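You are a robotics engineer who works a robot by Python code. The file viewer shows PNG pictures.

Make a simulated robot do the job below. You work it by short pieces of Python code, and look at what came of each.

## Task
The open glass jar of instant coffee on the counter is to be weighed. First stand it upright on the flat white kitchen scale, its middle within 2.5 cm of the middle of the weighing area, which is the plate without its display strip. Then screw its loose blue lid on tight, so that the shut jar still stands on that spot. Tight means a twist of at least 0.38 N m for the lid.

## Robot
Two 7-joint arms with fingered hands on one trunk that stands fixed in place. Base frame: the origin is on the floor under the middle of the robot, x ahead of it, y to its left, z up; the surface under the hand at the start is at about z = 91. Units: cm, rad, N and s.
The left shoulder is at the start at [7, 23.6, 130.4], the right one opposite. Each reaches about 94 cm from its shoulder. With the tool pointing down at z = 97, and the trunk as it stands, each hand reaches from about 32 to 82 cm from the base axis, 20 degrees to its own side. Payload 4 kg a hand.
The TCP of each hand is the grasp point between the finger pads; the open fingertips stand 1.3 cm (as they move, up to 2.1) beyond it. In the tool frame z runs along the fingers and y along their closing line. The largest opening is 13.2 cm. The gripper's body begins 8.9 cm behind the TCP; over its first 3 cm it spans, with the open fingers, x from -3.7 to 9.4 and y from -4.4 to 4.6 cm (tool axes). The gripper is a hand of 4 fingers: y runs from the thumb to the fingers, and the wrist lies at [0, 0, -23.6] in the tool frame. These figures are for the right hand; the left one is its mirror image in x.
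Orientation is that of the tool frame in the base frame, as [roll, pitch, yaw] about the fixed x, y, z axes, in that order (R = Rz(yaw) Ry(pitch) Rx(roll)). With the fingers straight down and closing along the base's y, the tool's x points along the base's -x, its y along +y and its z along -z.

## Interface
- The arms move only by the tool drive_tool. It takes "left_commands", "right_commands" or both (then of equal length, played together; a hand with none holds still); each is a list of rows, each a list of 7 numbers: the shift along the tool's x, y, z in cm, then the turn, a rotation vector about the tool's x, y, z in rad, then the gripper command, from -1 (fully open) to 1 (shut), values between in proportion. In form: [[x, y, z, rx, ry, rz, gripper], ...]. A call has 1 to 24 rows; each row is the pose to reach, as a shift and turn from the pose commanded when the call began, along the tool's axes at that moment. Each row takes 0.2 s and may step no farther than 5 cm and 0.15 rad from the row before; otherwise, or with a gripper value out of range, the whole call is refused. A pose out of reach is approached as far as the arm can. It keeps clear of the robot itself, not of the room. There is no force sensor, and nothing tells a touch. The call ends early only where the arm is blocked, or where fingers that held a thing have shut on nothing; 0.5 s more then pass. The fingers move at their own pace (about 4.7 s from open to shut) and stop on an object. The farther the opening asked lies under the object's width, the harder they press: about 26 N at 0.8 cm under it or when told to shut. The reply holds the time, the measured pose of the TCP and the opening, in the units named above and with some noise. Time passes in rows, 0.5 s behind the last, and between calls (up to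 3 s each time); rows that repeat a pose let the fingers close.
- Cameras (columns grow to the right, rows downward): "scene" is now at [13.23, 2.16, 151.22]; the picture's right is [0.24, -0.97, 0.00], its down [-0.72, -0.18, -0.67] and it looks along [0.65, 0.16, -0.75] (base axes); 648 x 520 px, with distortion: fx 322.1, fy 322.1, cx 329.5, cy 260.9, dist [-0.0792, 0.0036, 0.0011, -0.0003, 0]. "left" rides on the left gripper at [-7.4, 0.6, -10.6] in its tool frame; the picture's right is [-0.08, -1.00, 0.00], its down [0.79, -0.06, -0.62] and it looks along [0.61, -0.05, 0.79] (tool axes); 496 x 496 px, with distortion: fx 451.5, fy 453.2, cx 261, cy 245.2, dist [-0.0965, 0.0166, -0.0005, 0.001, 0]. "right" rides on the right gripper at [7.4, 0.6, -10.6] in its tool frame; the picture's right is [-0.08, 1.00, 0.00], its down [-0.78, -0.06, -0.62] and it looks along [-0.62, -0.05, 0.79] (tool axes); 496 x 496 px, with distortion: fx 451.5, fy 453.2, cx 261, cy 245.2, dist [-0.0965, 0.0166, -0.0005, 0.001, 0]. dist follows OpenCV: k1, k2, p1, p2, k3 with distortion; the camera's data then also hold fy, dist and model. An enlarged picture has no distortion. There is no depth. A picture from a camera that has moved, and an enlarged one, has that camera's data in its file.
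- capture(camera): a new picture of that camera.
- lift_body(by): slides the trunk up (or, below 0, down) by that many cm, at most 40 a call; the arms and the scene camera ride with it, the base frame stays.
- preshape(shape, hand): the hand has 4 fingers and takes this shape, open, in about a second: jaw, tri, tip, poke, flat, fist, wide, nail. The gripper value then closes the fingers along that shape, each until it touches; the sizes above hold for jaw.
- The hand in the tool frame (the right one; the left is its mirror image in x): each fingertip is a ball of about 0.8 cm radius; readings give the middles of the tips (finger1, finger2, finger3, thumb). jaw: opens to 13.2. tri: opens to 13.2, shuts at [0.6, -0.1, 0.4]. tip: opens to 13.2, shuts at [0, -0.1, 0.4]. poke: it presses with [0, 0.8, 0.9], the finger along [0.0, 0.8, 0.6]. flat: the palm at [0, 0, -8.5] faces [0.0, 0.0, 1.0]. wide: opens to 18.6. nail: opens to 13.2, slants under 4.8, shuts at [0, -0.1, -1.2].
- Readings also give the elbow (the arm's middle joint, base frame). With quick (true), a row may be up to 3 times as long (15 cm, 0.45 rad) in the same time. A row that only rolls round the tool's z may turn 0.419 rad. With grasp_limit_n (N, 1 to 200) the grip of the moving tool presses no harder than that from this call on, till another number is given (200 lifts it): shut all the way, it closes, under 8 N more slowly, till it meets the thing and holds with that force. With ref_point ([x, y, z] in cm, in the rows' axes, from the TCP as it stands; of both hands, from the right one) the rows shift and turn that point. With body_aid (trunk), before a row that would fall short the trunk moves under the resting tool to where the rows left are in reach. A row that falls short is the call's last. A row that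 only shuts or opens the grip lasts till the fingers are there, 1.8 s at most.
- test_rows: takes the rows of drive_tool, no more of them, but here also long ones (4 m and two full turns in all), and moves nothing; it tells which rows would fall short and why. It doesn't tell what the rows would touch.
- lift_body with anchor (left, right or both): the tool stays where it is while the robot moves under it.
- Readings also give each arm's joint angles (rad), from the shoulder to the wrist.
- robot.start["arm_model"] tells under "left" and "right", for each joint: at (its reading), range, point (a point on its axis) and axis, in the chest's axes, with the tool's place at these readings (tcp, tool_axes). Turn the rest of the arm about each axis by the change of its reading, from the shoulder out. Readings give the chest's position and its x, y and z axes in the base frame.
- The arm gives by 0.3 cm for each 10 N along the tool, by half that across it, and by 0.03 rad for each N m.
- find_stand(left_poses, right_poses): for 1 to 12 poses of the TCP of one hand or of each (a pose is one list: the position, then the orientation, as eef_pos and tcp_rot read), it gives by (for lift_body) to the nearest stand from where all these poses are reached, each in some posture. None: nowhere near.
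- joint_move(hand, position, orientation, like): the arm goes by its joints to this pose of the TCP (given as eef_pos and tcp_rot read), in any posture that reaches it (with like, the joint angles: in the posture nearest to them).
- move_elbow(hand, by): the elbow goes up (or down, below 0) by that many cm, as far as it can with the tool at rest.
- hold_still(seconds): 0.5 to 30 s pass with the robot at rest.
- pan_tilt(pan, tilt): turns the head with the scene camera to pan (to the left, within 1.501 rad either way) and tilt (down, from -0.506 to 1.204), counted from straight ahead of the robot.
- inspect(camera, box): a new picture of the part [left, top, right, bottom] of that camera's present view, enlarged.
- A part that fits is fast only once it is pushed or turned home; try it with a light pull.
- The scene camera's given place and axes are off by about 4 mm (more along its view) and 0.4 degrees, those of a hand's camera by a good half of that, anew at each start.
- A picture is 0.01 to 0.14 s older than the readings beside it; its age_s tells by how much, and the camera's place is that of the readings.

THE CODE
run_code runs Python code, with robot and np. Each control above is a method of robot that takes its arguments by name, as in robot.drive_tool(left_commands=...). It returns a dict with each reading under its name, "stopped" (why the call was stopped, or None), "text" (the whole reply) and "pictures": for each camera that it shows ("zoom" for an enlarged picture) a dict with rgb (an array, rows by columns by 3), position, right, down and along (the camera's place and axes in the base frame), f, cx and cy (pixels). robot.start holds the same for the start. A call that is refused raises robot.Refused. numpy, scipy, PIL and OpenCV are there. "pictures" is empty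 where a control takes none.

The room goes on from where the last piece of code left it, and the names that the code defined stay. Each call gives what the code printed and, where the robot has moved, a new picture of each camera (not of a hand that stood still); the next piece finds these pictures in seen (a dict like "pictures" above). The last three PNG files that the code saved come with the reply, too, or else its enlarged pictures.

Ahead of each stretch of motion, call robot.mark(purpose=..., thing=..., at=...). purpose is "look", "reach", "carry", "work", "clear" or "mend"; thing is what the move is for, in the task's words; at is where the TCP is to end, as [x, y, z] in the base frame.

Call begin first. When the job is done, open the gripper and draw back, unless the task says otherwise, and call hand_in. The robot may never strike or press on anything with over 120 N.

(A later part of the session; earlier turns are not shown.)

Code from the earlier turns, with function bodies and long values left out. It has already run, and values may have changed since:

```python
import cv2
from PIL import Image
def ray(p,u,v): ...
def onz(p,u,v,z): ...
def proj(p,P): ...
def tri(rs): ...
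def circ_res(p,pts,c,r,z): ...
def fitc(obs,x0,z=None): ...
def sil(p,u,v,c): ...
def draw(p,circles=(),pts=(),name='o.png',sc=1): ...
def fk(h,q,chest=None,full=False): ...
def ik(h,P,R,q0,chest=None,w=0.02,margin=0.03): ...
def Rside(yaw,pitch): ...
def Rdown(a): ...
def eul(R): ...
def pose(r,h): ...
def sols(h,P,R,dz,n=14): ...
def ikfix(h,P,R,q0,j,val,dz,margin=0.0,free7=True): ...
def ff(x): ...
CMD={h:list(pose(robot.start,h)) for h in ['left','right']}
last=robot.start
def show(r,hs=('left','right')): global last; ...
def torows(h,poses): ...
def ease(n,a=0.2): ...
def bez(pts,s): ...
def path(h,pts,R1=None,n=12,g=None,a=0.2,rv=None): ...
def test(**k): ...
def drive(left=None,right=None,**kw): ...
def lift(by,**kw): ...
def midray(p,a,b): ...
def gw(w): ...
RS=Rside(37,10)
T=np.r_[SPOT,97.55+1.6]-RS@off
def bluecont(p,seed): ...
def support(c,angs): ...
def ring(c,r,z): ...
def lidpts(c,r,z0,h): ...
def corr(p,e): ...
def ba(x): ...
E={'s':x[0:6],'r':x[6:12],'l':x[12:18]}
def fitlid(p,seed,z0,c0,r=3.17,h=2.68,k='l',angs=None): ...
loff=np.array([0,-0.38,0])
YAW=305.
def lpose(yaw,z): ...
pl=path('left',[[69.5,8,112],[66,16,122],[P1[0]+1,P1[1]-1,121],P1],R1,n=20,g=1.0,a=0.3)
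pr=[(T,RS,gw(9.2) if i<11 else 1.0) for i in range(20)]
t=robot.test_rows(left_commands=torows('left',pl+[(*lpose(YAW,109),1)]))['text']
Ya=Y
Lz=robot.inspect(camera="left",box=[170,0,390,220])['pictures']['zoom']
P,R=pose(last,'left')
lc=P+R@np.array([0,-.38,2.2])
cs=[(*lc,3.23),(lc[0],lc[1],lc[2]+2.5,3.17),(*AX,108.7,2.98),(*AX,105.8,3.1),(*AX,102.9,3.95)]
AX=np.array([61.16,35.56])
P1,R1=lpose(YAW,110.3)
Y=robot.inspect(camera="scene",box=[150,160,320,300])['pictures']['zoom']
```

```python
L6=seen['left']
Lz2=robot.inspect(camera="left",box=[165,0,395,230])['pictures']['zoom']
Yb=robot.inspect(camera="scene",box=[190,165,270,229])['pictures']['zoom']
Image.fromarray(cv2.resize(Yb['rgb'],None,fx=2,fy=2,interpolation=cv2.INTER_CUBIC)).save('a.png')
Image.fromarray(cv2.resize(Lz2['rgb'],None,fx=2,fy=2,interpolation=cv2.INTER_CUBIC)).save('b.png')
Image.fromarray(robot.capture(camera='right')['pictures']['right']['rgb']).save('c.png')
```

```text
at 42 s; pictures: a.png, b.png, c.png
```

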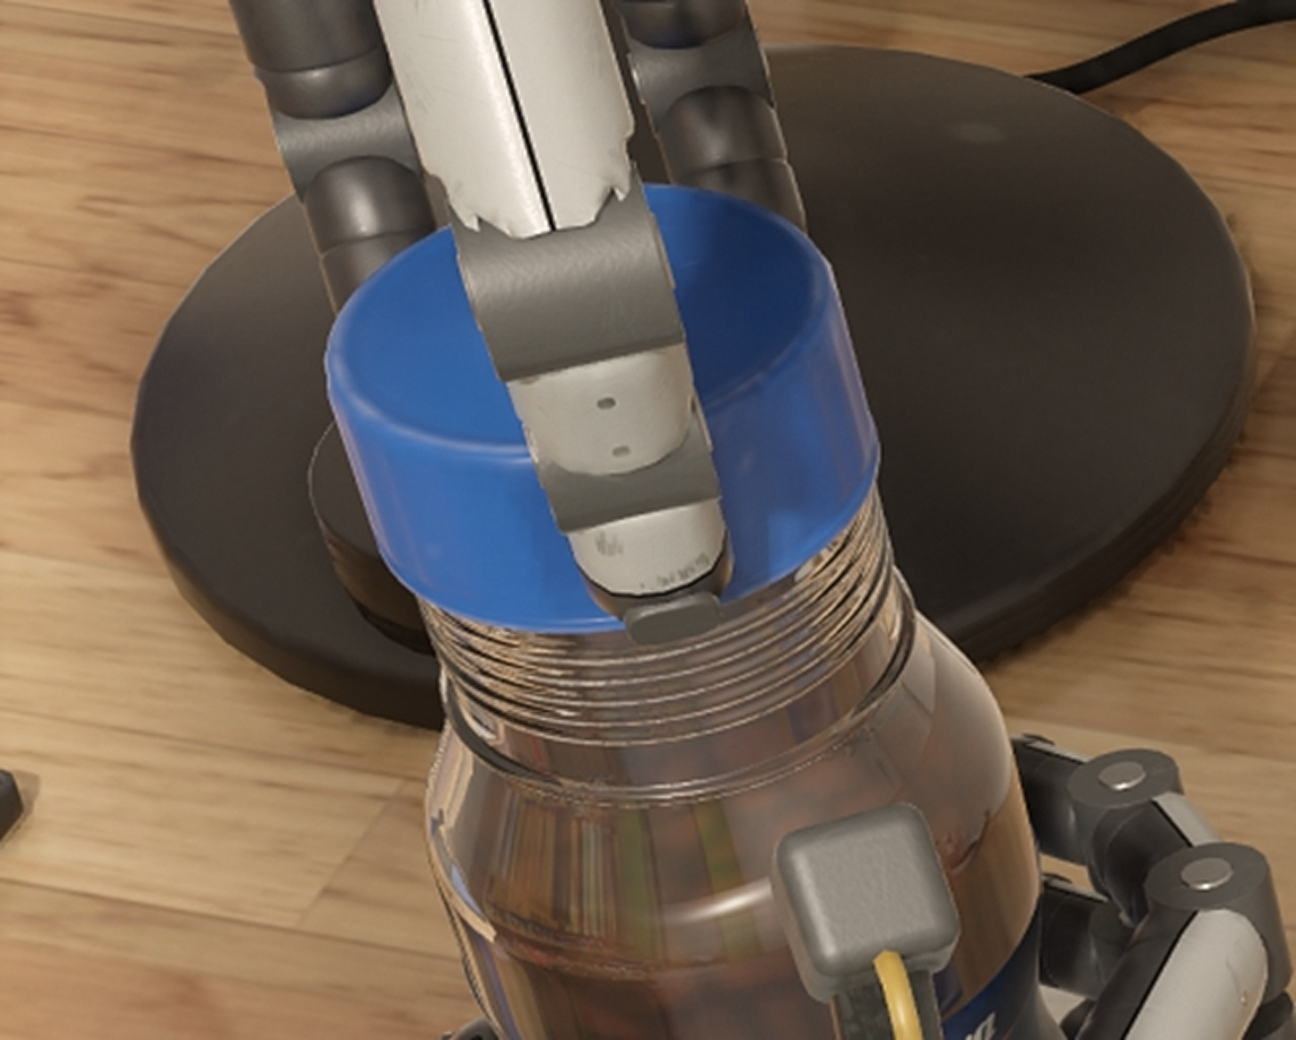

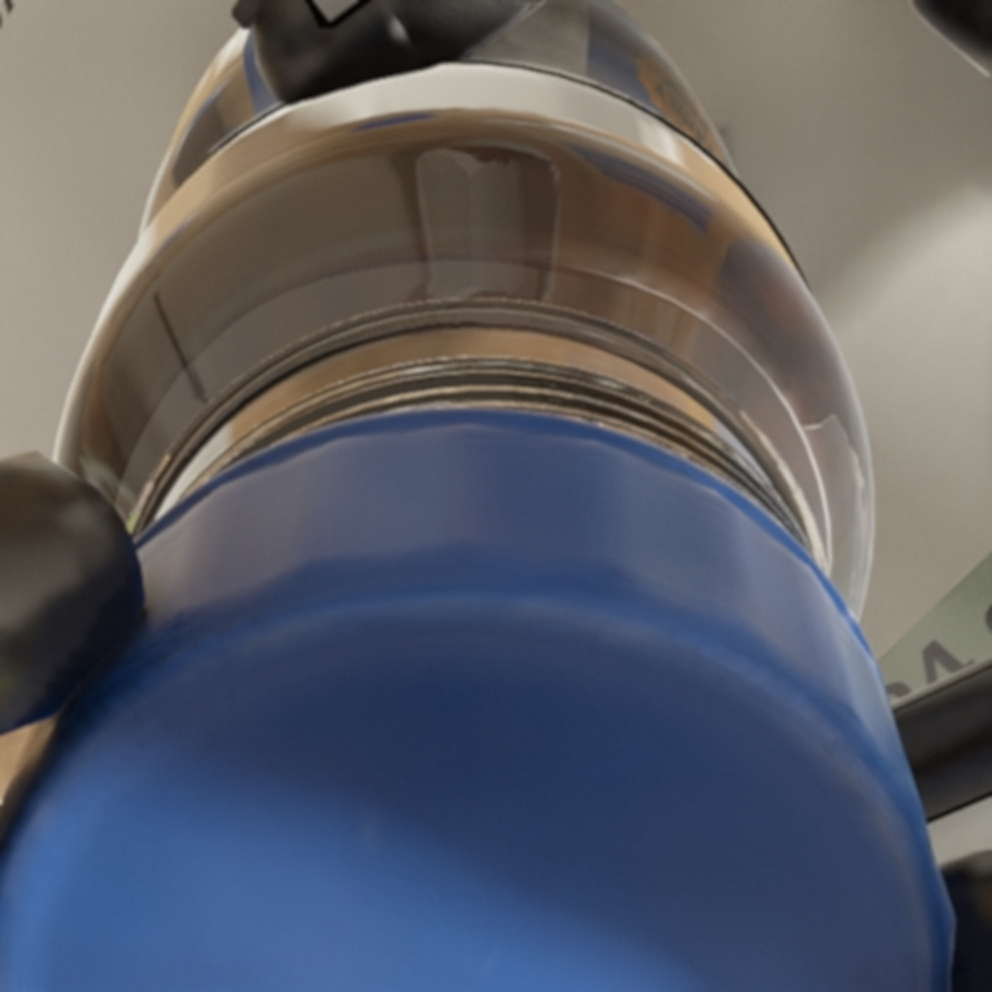

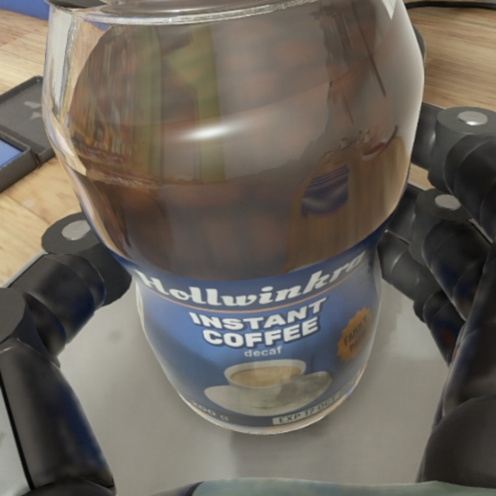

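```python
def h2(pts): return [((u+.5)/2-.5,(v+.5)/2-.5) for u,v in pts]
np.set_printoptions(precision=3,suppress=True)
q=corr(Lz2,E['l'])
ringL=h2([(135,510),(200,405),(330,325),(470,297),(600,318),(720,388),(800,480),(830,560)])
lipL=h2([(140,545),(230,470),(340,424),(470,408),(600,427),(720,480),(820,560),(865,635)])
print('L ring',fitc([(q,ringL)],[61,35,3],105.8),'L lip',fitc([(q,lipL)],[61,35,3],108.62))
q=corr(Yb,E['s'])
ringS=h2([(443,700),(475,757),(540,795),(630,807),(740,790),(840,742),(900,680),(917,620)])
lipS=h2([(380,558),(420,598),(490,626),(560,634),(730,603),(810,560),(862,505),(879,455)])
print('S ring',fitc([(q,ringS)],[61,35,3],105.8),'S lip',fitc([(q,lipS)],[61,35,3],108.62))
rimS=h2([(498,595),(520,635),(570,660),(630,663),(700,645),(760,610),(793,570),(790,535)])
print('S rim (before)',fitc([(corr(Ya,E['s']),rimS)],[61,35,3],108.62))
im=Yb['rgb'];a=cv2.resize(im[240:370,165:265],None,fx=6,fy=6,interpolation=cv2.INTER_CUBIC);b=cv2.resize(im[195:325,385:485],None,fx=6,fy=6,interpolation=cv2.INTER_CUBIC)
Image.fromarray(np.hstack([a,b])).save('a.png')
print(Ya['position'],Yb['position'],Ya['along'],Yb['along'])
```

```text
L ring (array([60.998, 35.834,  3.286]), np.float64(0.03315392550349738)) L lip (array([61.088, 35.905,  3.355]), np.float64(0.019127894584438643))
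S ring (array([61.296, 35.849,  3.165]), np.float64(0.032660135568693516)) S lip (array([61.451, 36.012,  3.318]), np.float64(0.012025746513864455))
S rim (before) (array([61.439, 35.921,  3.001]), np.float64(0.0763046520918218))
[ 13.29   2.2  149.26] [ 13.14   2.12 149.3 ] [ 0.646  0.158 -0.747] [ 0.647  0.158 -0.746]
at 42 s; pictures: a.png
```

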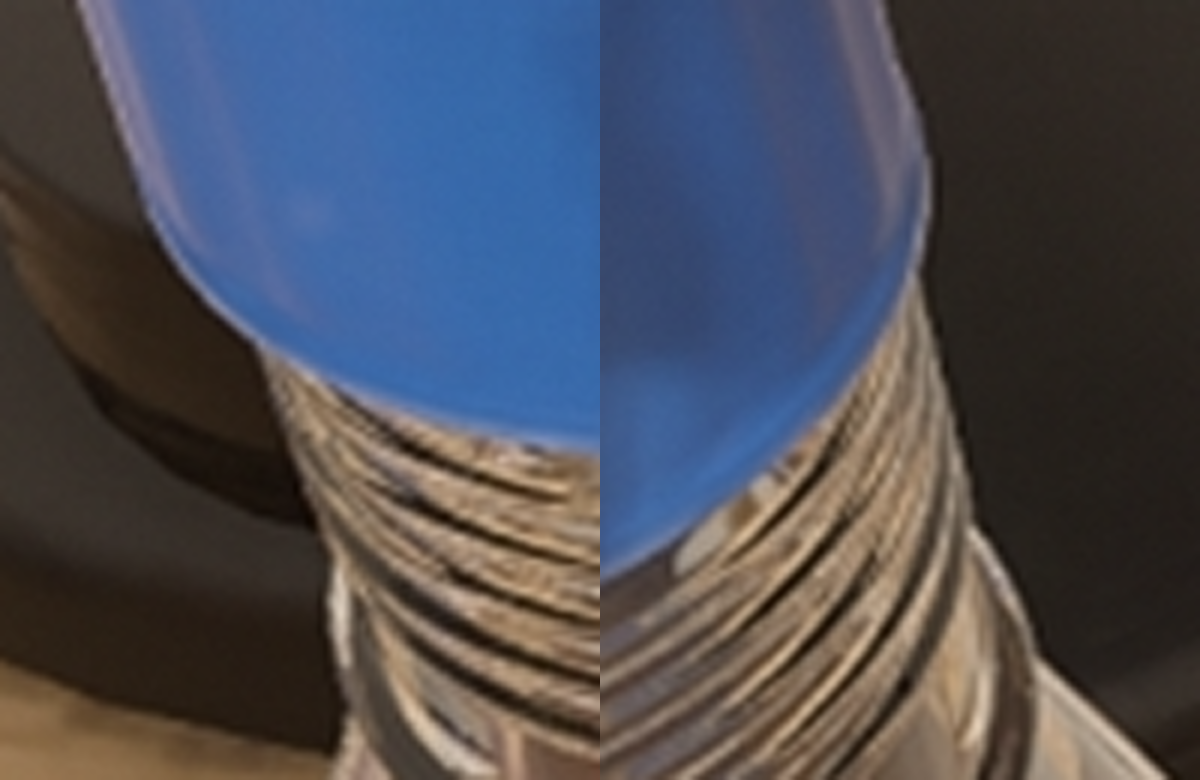

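```python
np.set_printoptions(precision=2,suppress=True)
AX=AX+[-0.12,-0.17]
r=drive(left=[(*lpose(YAW,z),1.0) for z in (110.75,110.7,110.45,110.25)])
Y=robot.inspect(camera="scene",box=[150,160,320,300])['pictures']['zoom']
Yb=robot.inspect(camera="scene",box=[190,165,270,229])['pictures']['zoom']
```

```text
t 42.6 stopped None chest [0.34, 0.09, 128.39]
left [61.35, 35.61, 110.86] [-3.137, 0.005, 2.176] w 5.28 q [2.218, 0.597, -2.365, 1.311, -1.332, 0.606, 2.752] elb [32.07, 41.17, 144.79]
   err [-0.    0.    0.61] [-0.0067, 0.0009, -0.0057] tips [[-2.33, 2.75, 0.43], [0.01, 3.38, 0.45], [2.31, 2.67, 0.51], [-0.04, -4.12, 0.25]]
right [61.37, 35.51, 99.2] [3.137, -1.397, 0.653] w 6.31 q [0.812, -0.25, -1.484, 1.121, 0.469, -0.569, 2.314] elb [30.85, -12.14, 106.18]
   err [-0.21 -0.2   0.05] [-0.0002, -0.0011, 0.0027] tips [[2.38, 3.85, 0.49], [-0.02, 3.56, 0.52], [-2.32, 4.13, 0.47], [0.0, -4.29, 0.29]]
at 43 s; pictures: scene, 083_zoom.png, 084_zoom.png
```

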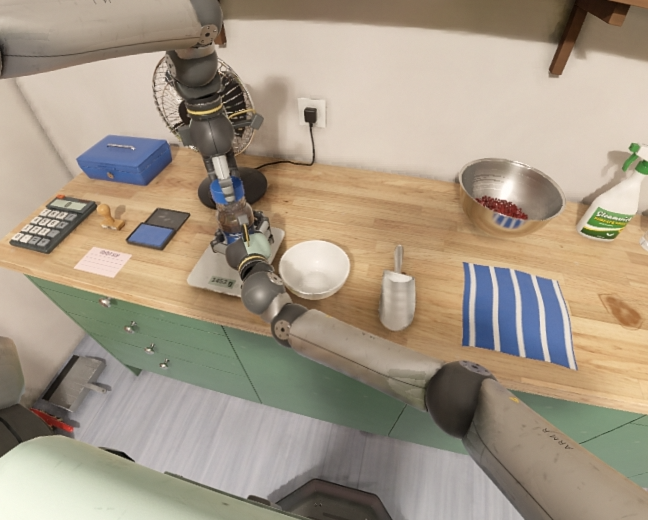

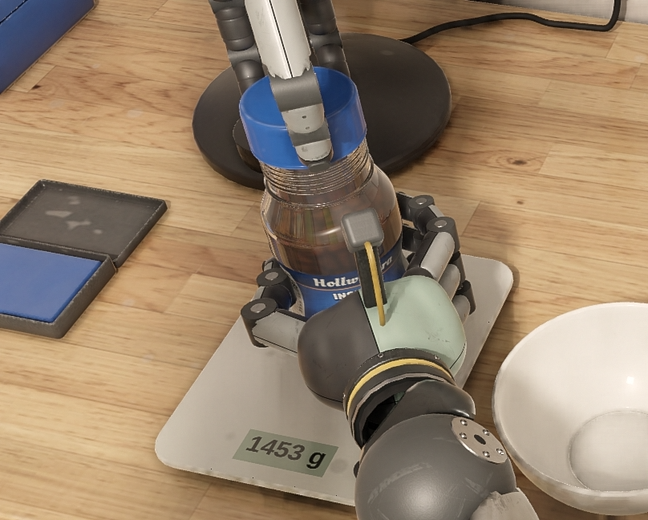

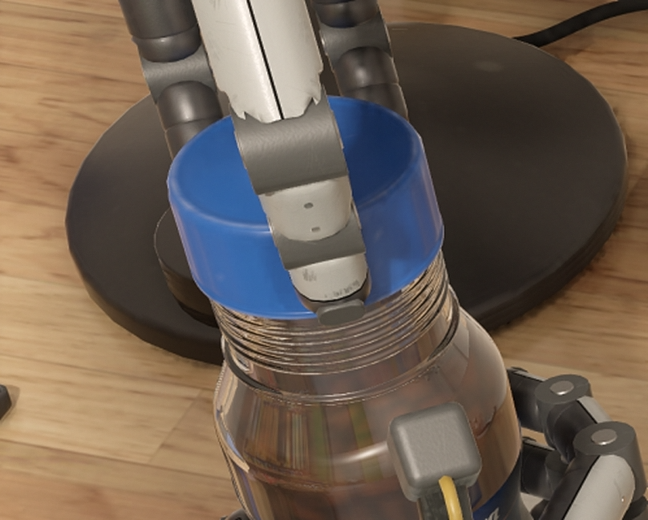

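```python
Lz3=robot.inspect(camera="left",box=[165,0,395,230])['pictures']['zoom']
Image.fromarray(cv2.resize(Yb['rgb'],None,fx=2,fy=2,interpolation=cv2.INTER_CUBIC)).save('a.png')
Image.fromarray(cv2.resize(Lz3['rgb'],None,fx=2,fy=2,interpolation=cv2.INTER_CUBIC)).save('b.png')
im=Yb['rgb'];a=cv2.resize(im[240:370,165:265],None,fx=6,fy=6,interpolation=cv2.INTER_CUBIC);b=cv2.resize(im[195:325,385:485],None,fx=6,fy=6,interpolation=cv2.INTER_CUBIC)
Image.fromarray(np.hstack([a,b])).save('c.png')
```

```text
at 43 s; pictures: a.png, b.png, c.png
```

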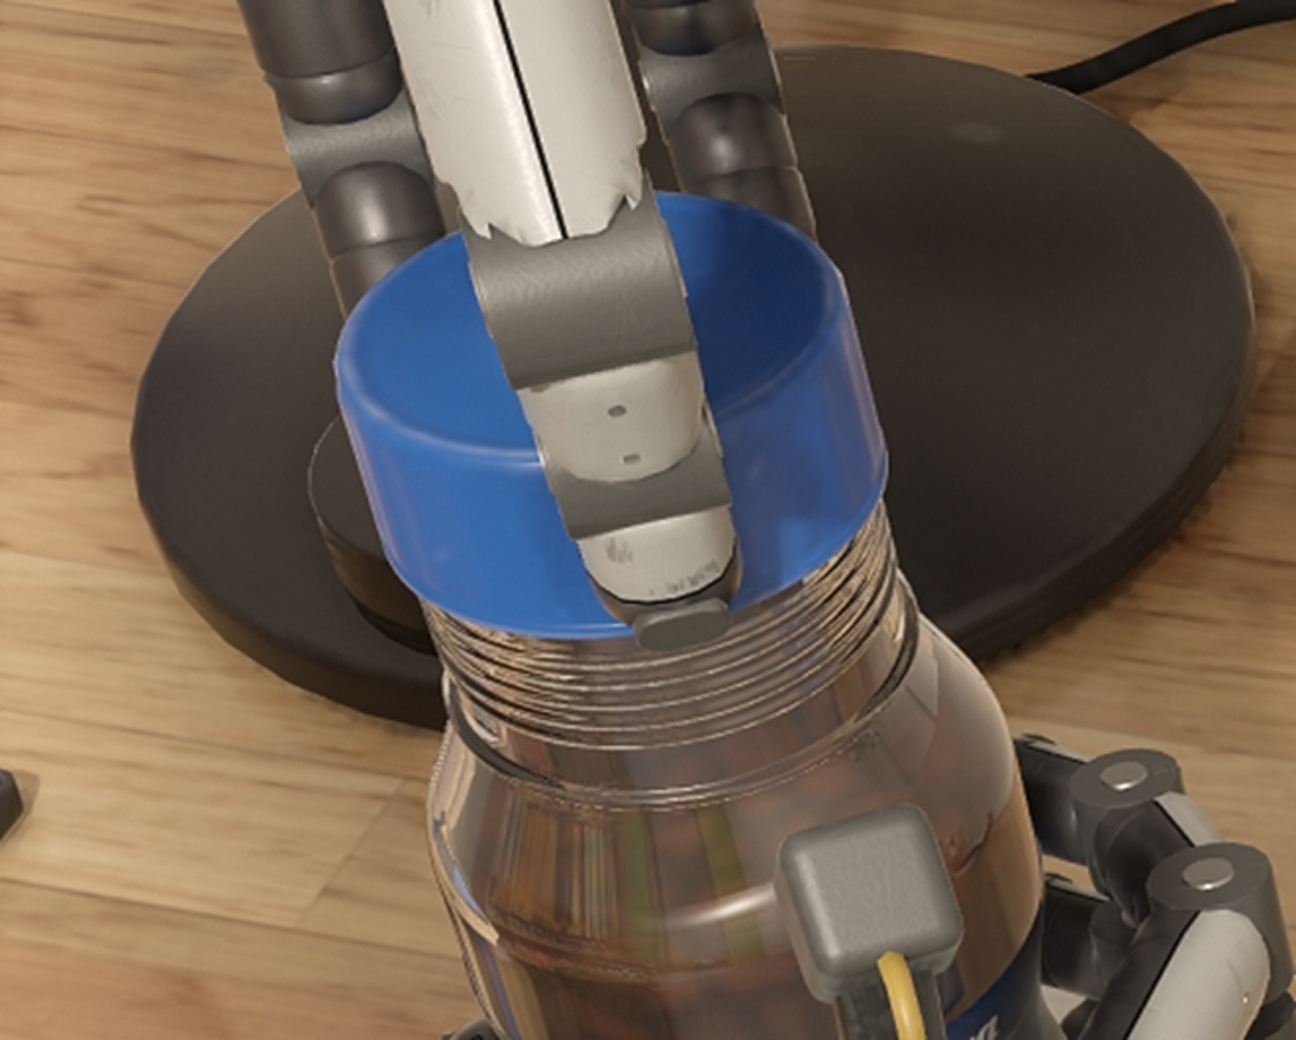

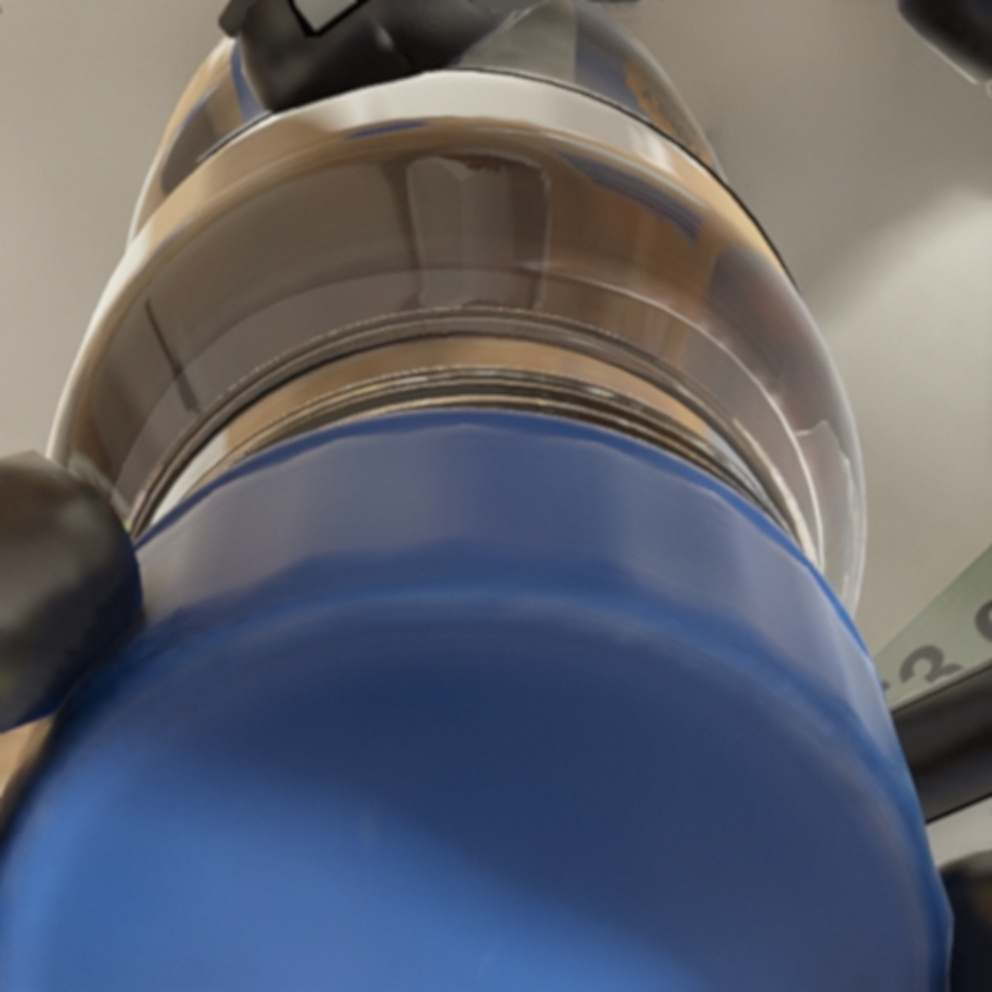

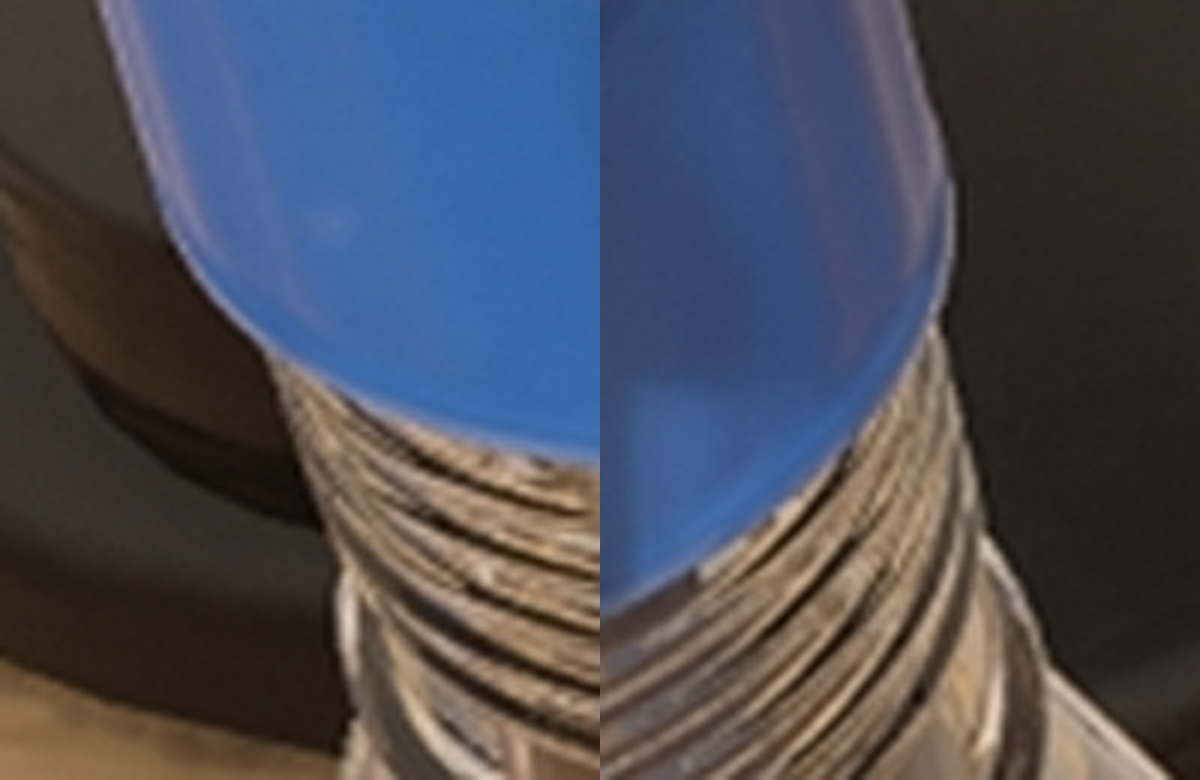

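```python
def screw(dyaw,z1,n,a=0.15,g=1.0,dax=(0,0)):
    global YAW,AX
    z0=CMD['left'][0][2];ps=[];A0=AX.copy()
    for s in ease(n,a):
        AX=A0+np.array(dax)*s;ps.append((*lpose(YAW+dyaw*s,z0+(z1-z0)*s),g))
    r=drive(left=ps);YAW+=dyaw;print('yaw',YAW);return r
def look():
    global Y,Yb
    Y=robot.inspect(camera="scene",box=[150,160,320,300])['pictures']['zoom']
    Yb=robot.inspect(camera="scene",box=[190,165,270,229])['pictures']['zoom']
robot.mark(purpose="work",thing="blue lid",at=lpose(0,108.6)[0].tolist())
r=screw(-75,110.25,11,dax=(-0.04,-0.02));look()
```

```text
t 45.4 stopped None chest [0.52, 0.11, 128.44]
left [61.34, 35.26, 110.29] [-3.139, 0.001, 0.876] w 5.26 q [2.25, 0.576, -2.435, 1.354, -1.257, 0.634, 1.508] elb [32.13, 40.73, 145.66]
   err [0.05 0.13 0.04] [0.0009, 0.0026, 0.0033] tips [[-2.3, 2.65, 0.47], [0.04, 3.28, 0.52], [2.31, 2.6, 0.56], [-0.01, -4.17, 0.32]]
right [61.53, 35.53, 99.26] [3.132, -1.395, 0.656] w 6.32 q [0.812, -0.25, -1.484, 1.124, 0.469, -0.574, 2.313] elb [30.85, -12.14, 106.18]
   err [-0.05 -0.18  0.11] [-0.0021, -0.0, 0.0008] tips [[2.38, 3.85, 0.49], [-0.02, 3.56, 0.52], [-2.27, 4.06, 0.56], [0.0, -4.29, 0.29]]
yaw 230.0
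at 45 s; pictures: scene, left, 088_zoom.png, 089_zoom.png
```

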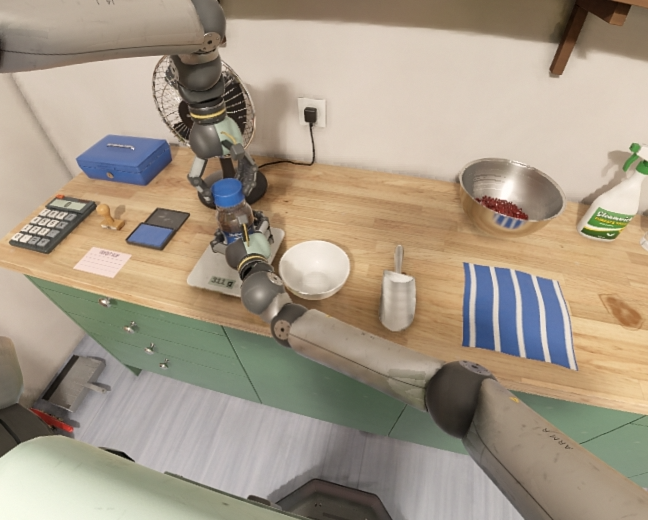

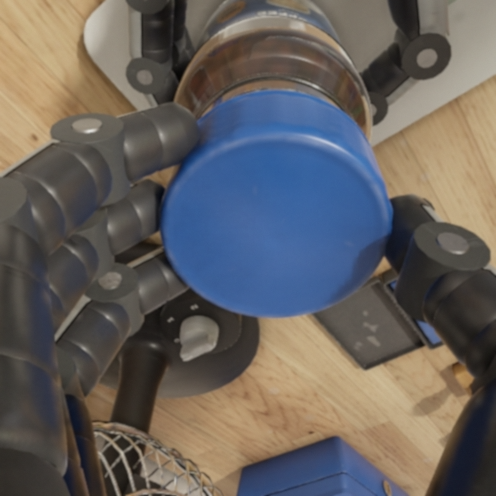

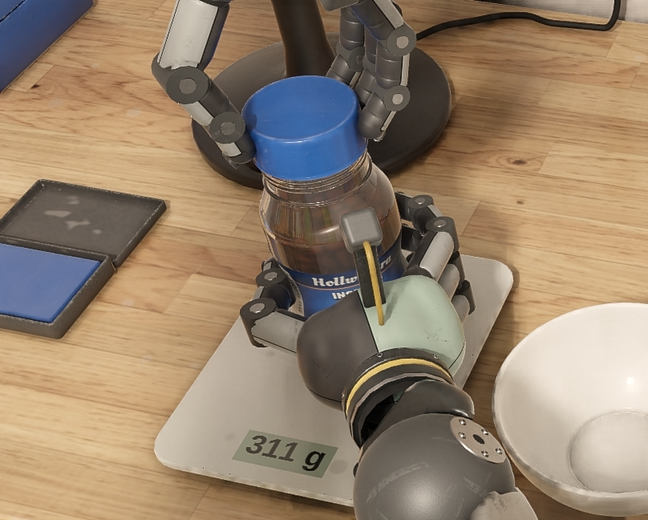

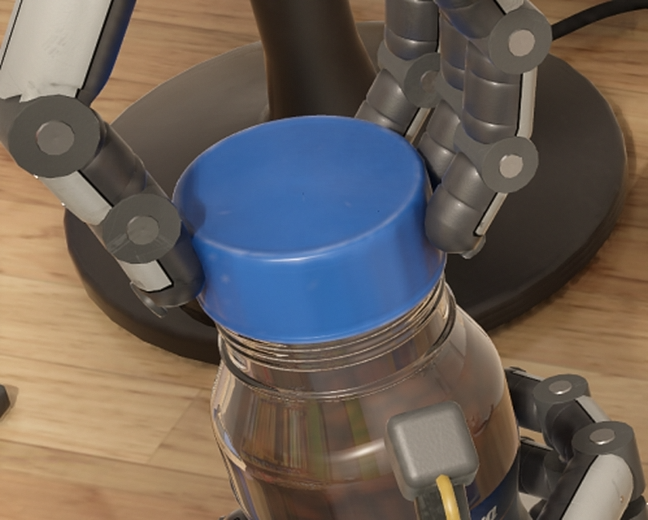

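```python
r=screw(-10,108.9,5,a=0.25,dax=(0.02,0.05));look()
```

```text
t 46.8 stopped None chest [0.48, 0.11, 128.47]
left [61.25, 35.16, 109.15] [3.138, -0.001, 0.698] w 5.31 q [2.231, 0.592, -2.423, 1.37, -1.241, 0.606, 1.347] elb [31.91, 41.32, 144.73]
   err [-0.01  0.03  0.25] [-0.0021, -0.0031, -0.0001] tips [[-2.28, 2.45, 0.54], [0.04, 3.28, 0.52], [2.31, 2.6, 0.56], [0.02, -4.36, 0.28]]
right [61.53, 35.51, 99.26] [3.141, -1.395, 0.648] w 6.29 q [0.81, -0.25, -1.484, 1.121, 0.471, -0.572, 2.313] elb [31.19, -11.94, 106.37]
   err [-0.05 -0.2   0.11] [-0.0008, 0.0009, 0.0016] tips [[2.38, 3.85, 0.49], [-0.02, 3.56, 0.52], [-2.27, 4.06, 0.56], [0.0, -4.29, 0.29]]
yaw 220.0
at 47 s; pictures: scene, left, 092_zoom.png, 093_zoom.png
```

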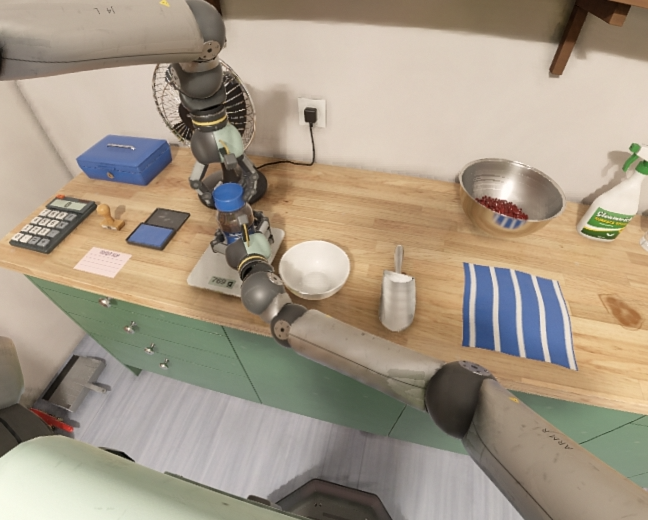

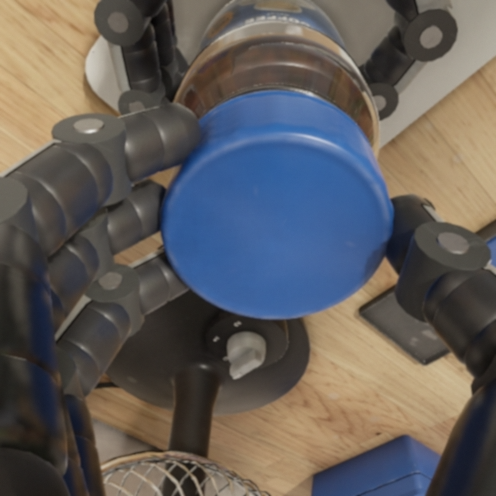

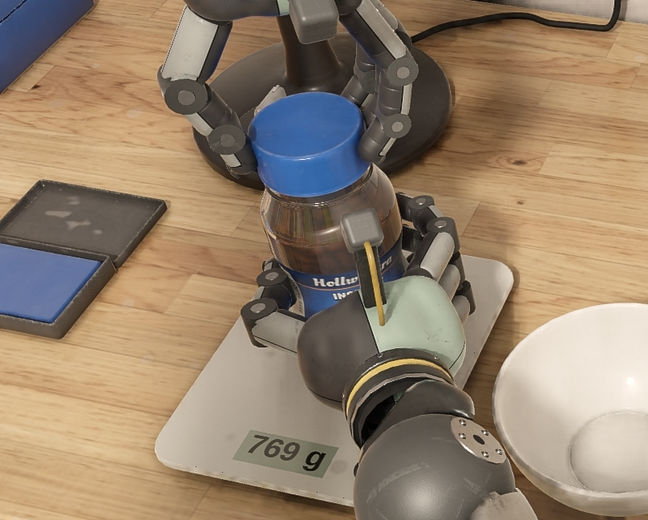

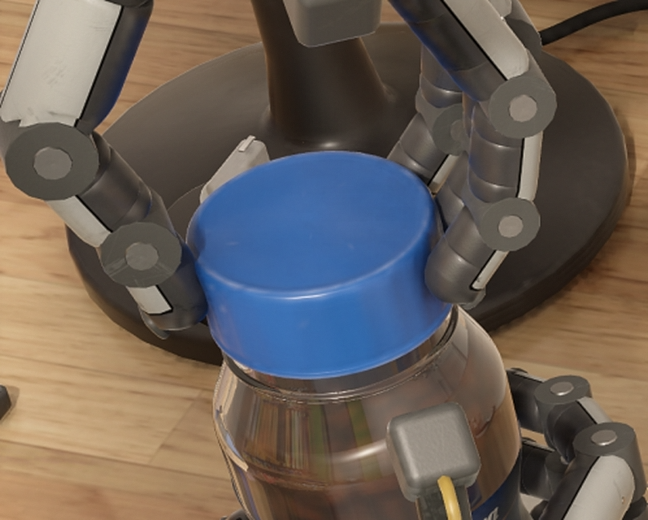

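```python
Rref=robot.capture(camera='right')['pictures']['right'];Lref=seen['left']
loff=np.array([0,-0.47,0]);AX=(CMD['left'][0]+CMD['left'][1]@loff)[:2];print(AX)
r=screw(-165,108.68,23,a=0.12,dax=(0.04,0.02));look()
Image.fromarray(np.hstack([Rref['rgb'],robot.capture(camera='right')['pictures']['right']['rgb']])).save('a.png');Image.fromarray(np.hstack([Y['rgb'],Yb['rgb']])).save('b.png')
```

```text
[60.96 35.49]
t 51.6 stopped None chest [0.55, 0.2, 128.37]
left [60.61, 35.8, 108.76] [3.14, 0.002, -2.178] w 5.34 q [2.238, 0.614, -2.421, 1.389, -1.253, 0.592, -1.539] elb [31.61, 41.89, 144.64]
   err [-0.01  0.02  0.08] [0.0026, 0.0002, 0.0037] tips [[-2.28, 2.45, 0.54], [0.04, 3.28, 0.52], [2.31, 2.6, 0.56], [0.02, -4.36, 0.28]]
right [61.48, 35.49, 99.27] [3.132, -1.394, 0.655] w 6.29 q [0.812, -0.25, -1.484, 1.126, 0.471, -0.576, 2.311] elb [31.09, -11.93, 105.77]
   err [-0.1  -0.22  0.12] [-0.0027, 0.0008, -0.0002] tips [[2.38, 3.85, 0.49], [-0.02, 3.56, 0.52], [-2.27, 4.06, 0.56], [0.0, -4.29, 0.29]]
yaw 55.0
at 52 s; pictures: scene, left, a.png, b.png
```

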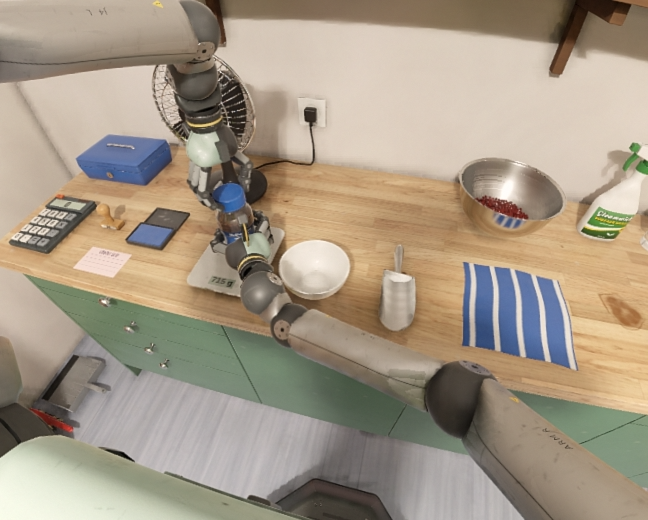

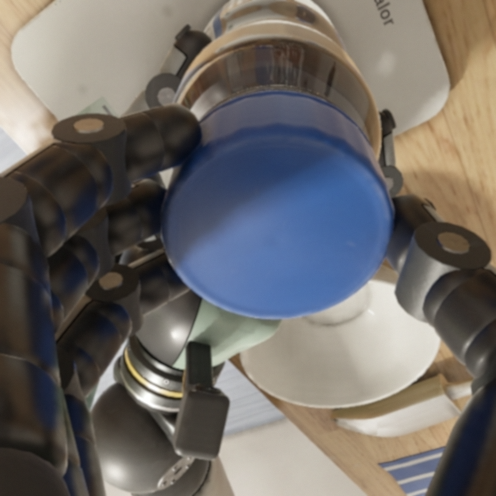

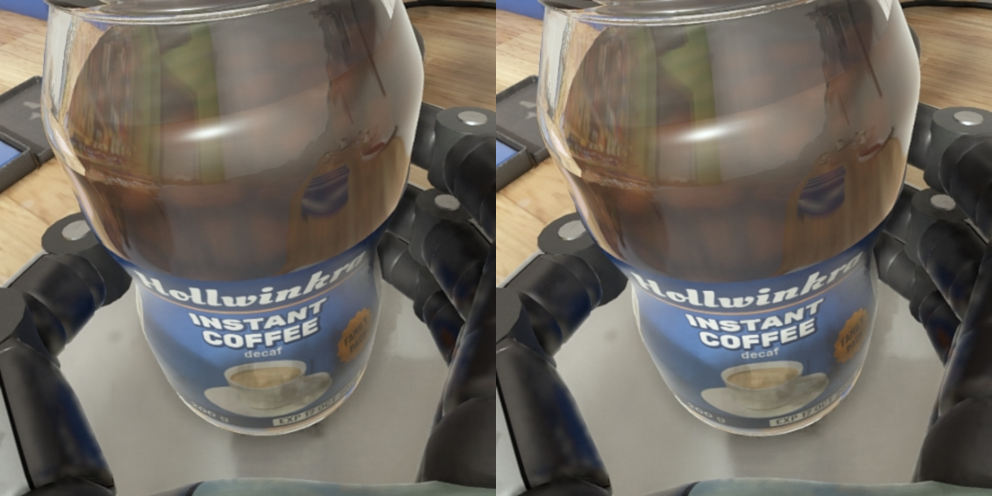

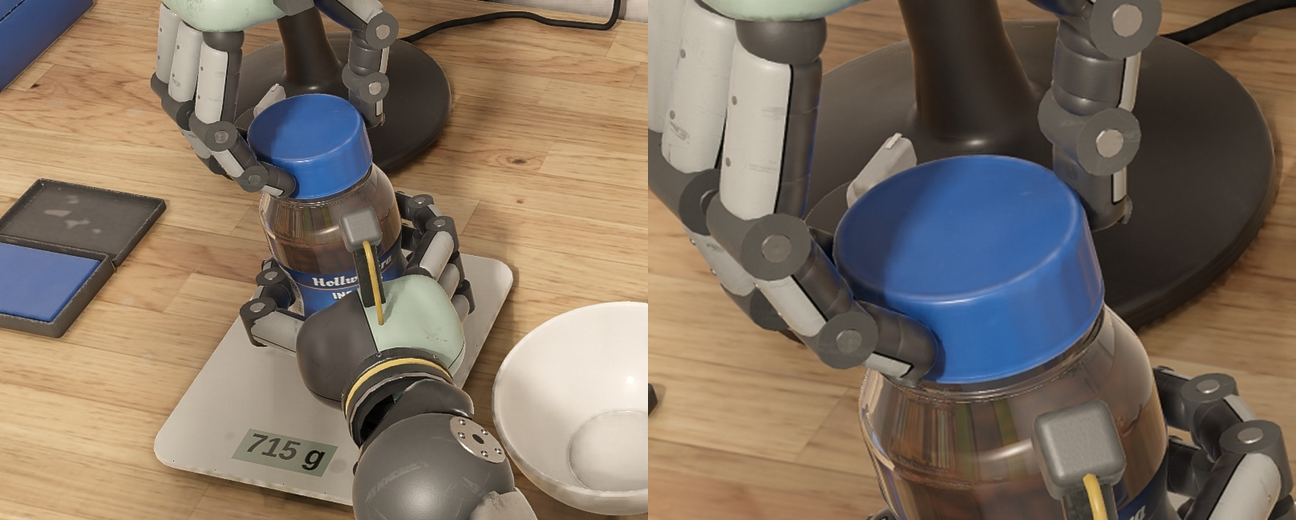

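```python
def look2():
    look();global Rnow,Lnow
    Rnow=robot.capture(camera='right')['pictures']['right'];Lnow=robot.capture(camera='left')['pictures']['left']
    Image.fromarray(np.hstack([Rref['rgb'],Rnow['rgb']])).save('a.png');Image.fromarray(np.hstack([Y['rgb'],Yb['rgb']])).save('b.png')
r=screw(-78,108.58,12,a=0.15);look2()
```

```text
t 54.3 stopped None chest [0.53, 0.21, 128.37]
left [61.15, 35.91, 108.85] [3.137, 0.004, 2.746] w 5.34 q [2.25, 0.588, -2.473, 1.379, -1.201, 0.621, -2.882] elb [31.67, 41.24, 145.22]
   err [-0.04 -0.03  0.27] [0.0027, -0.0055, 0.0058] tips [[-2.28, 2.45, 0.54], [0.04, 3.28, 0.52], [2.31, 2.6, 0.56], [0.02, -4.36, 0.28]]
right [61.4, 35.55, 99.13] [3.13, -1.394, 0.655] w 6.29 q [0.812, -0.25, -1.484, 1.124, 0.473, -0.578, 2.309] elb [31.06, -11.84, 106.22]
   err [-0.18 -0.16 -0.02] [-0.003, 0.0006, -0.0022] tips [[2.3, 3.81, 0.52], [-0.02, 3.56, 0.52], [-2.27, 4.06, 0.56], [0.0, -4.29, 0.29]]
yaw -23.0
at 54 s; pictures: scene, left, a.png, b.png
```

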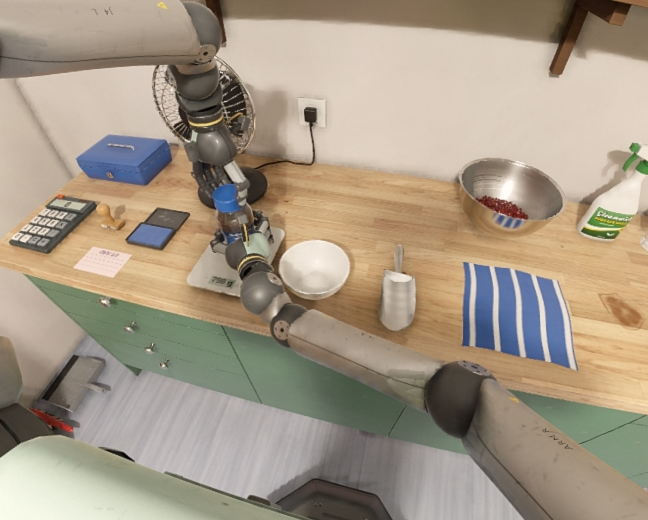

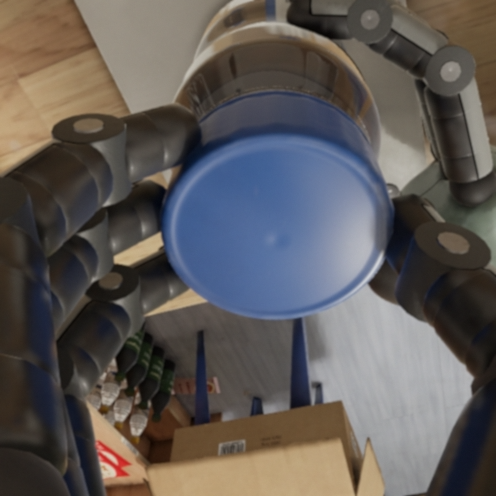

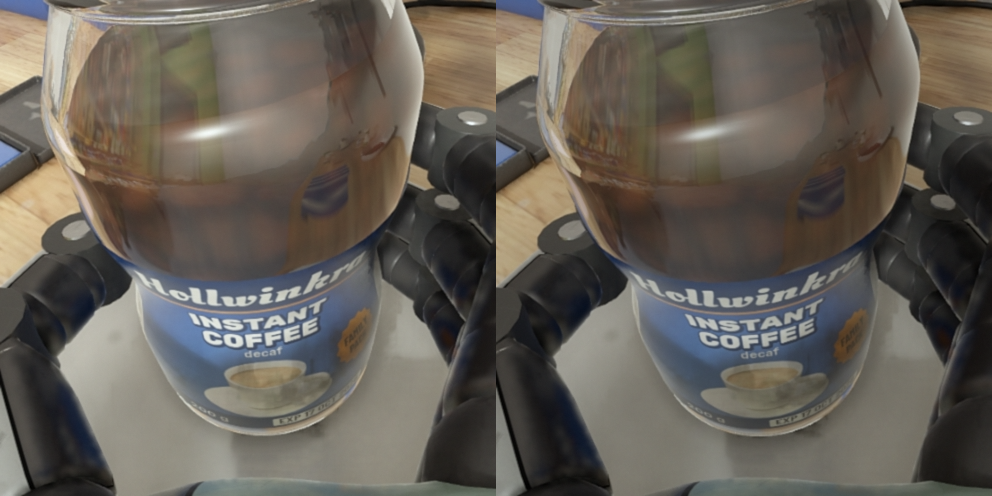

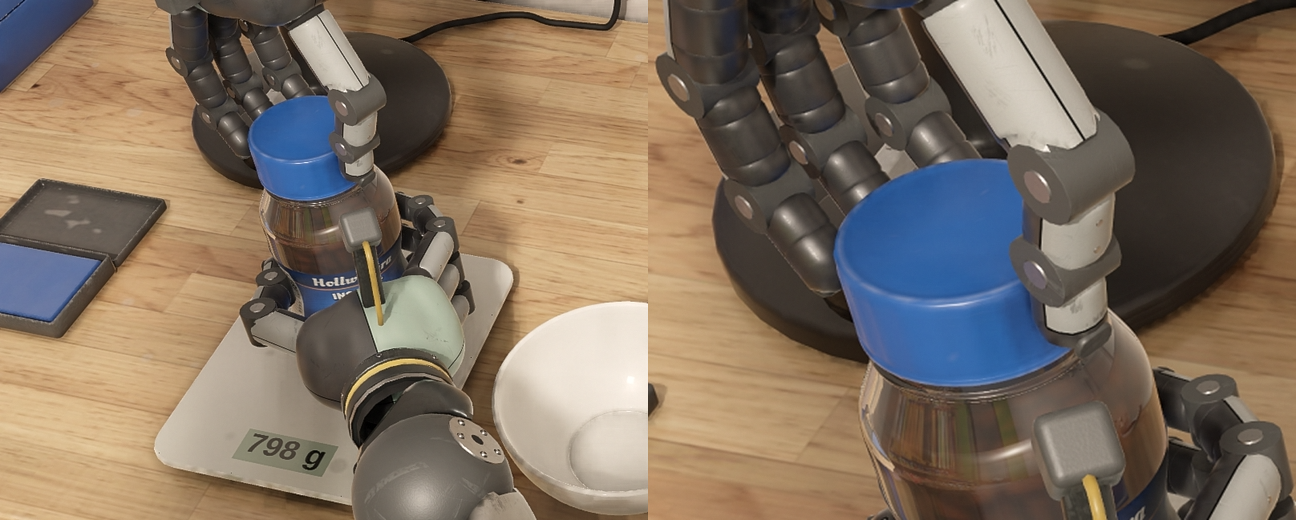

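```python
go=gw(7.9);P0,R0=CMD['left'];ps=[(P0.copy(),R0.copy(),go)]
y=YAW;C=np.r_[AX,110.7]
for s,dy in [(.35,4),(.75,8),(1,8.4)]:
    y+=dy;ps.append((P0+(C-P0)*s,Rdown(y),go))
for dy in [16]+[23.4]*8+[16]:
    y+=dy;ps.append((C.copy(),Rdown(y),go))
yend=y+20.4;loff=np.array([0,-0.38,0]);P1,_=lpose(yend,108.7)
for s,dy in [(.25,8.4),(.65,8),(1,4)]:
    y+=dy;ps.append((C+(P1-C)*s,Rdown(y),go))
t=robot.test_rows(left_commands=torows('left',ps))['text'];print(t,yend)
if t.startswith('every'):
    robot.mark(purpose="work",thing="blue lid",at=P1.tolist())
    r=drive(left=ps);YAW=yend;look2()
```

```text
every row is in reach
left fingertips at the last pose, as now bent (base frame): [[62.2, 32.0, 108.2], [64.1, 33.5, 108.2], [64.7, 35.8, 108.2], [57.7, 37.6, 108.4]] 237.00000000000003
t 59.2 stopped None chest [0.48, 0.17, 128.42]
left [61.28, 35.31, 108.64] [3.141, 0.008, 0.999] w 7.97 q [2.133, 0.642, -2.239, 1.312, -1.389, 0.506, 1.564] elb [32.73, 42.48, 142.51]
   err [-0.04  0.01 -0.06] [-0.007, 0.0038, 0.0042] tips [[-2.29, 4.67, 0.52], [-0.01, 4.77, 0.49], [2.28, 4.7, 0.55], [0.02, -4.99, 0.33]]
right [61.51, 35.63, 99.27] [3.134, -1.394, 0.655] w 6.29 q [0.812, -0.248, -1.482, 1.127, 0.469, -0.576, 2.311] elb [31.18, -11.81, 105.98]
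   err [-0.07 -0.08  0.12] [-0.0024, 0.001, 0.0018] tips [[2.3, 3.81, 0.52], [-0.02, 3.56, 0.52], [-2.27, 4.06, 0.56], [0.0, -4.29, 0.29]]
at 59 s; pictures: scene, left, a.png, b.png
```

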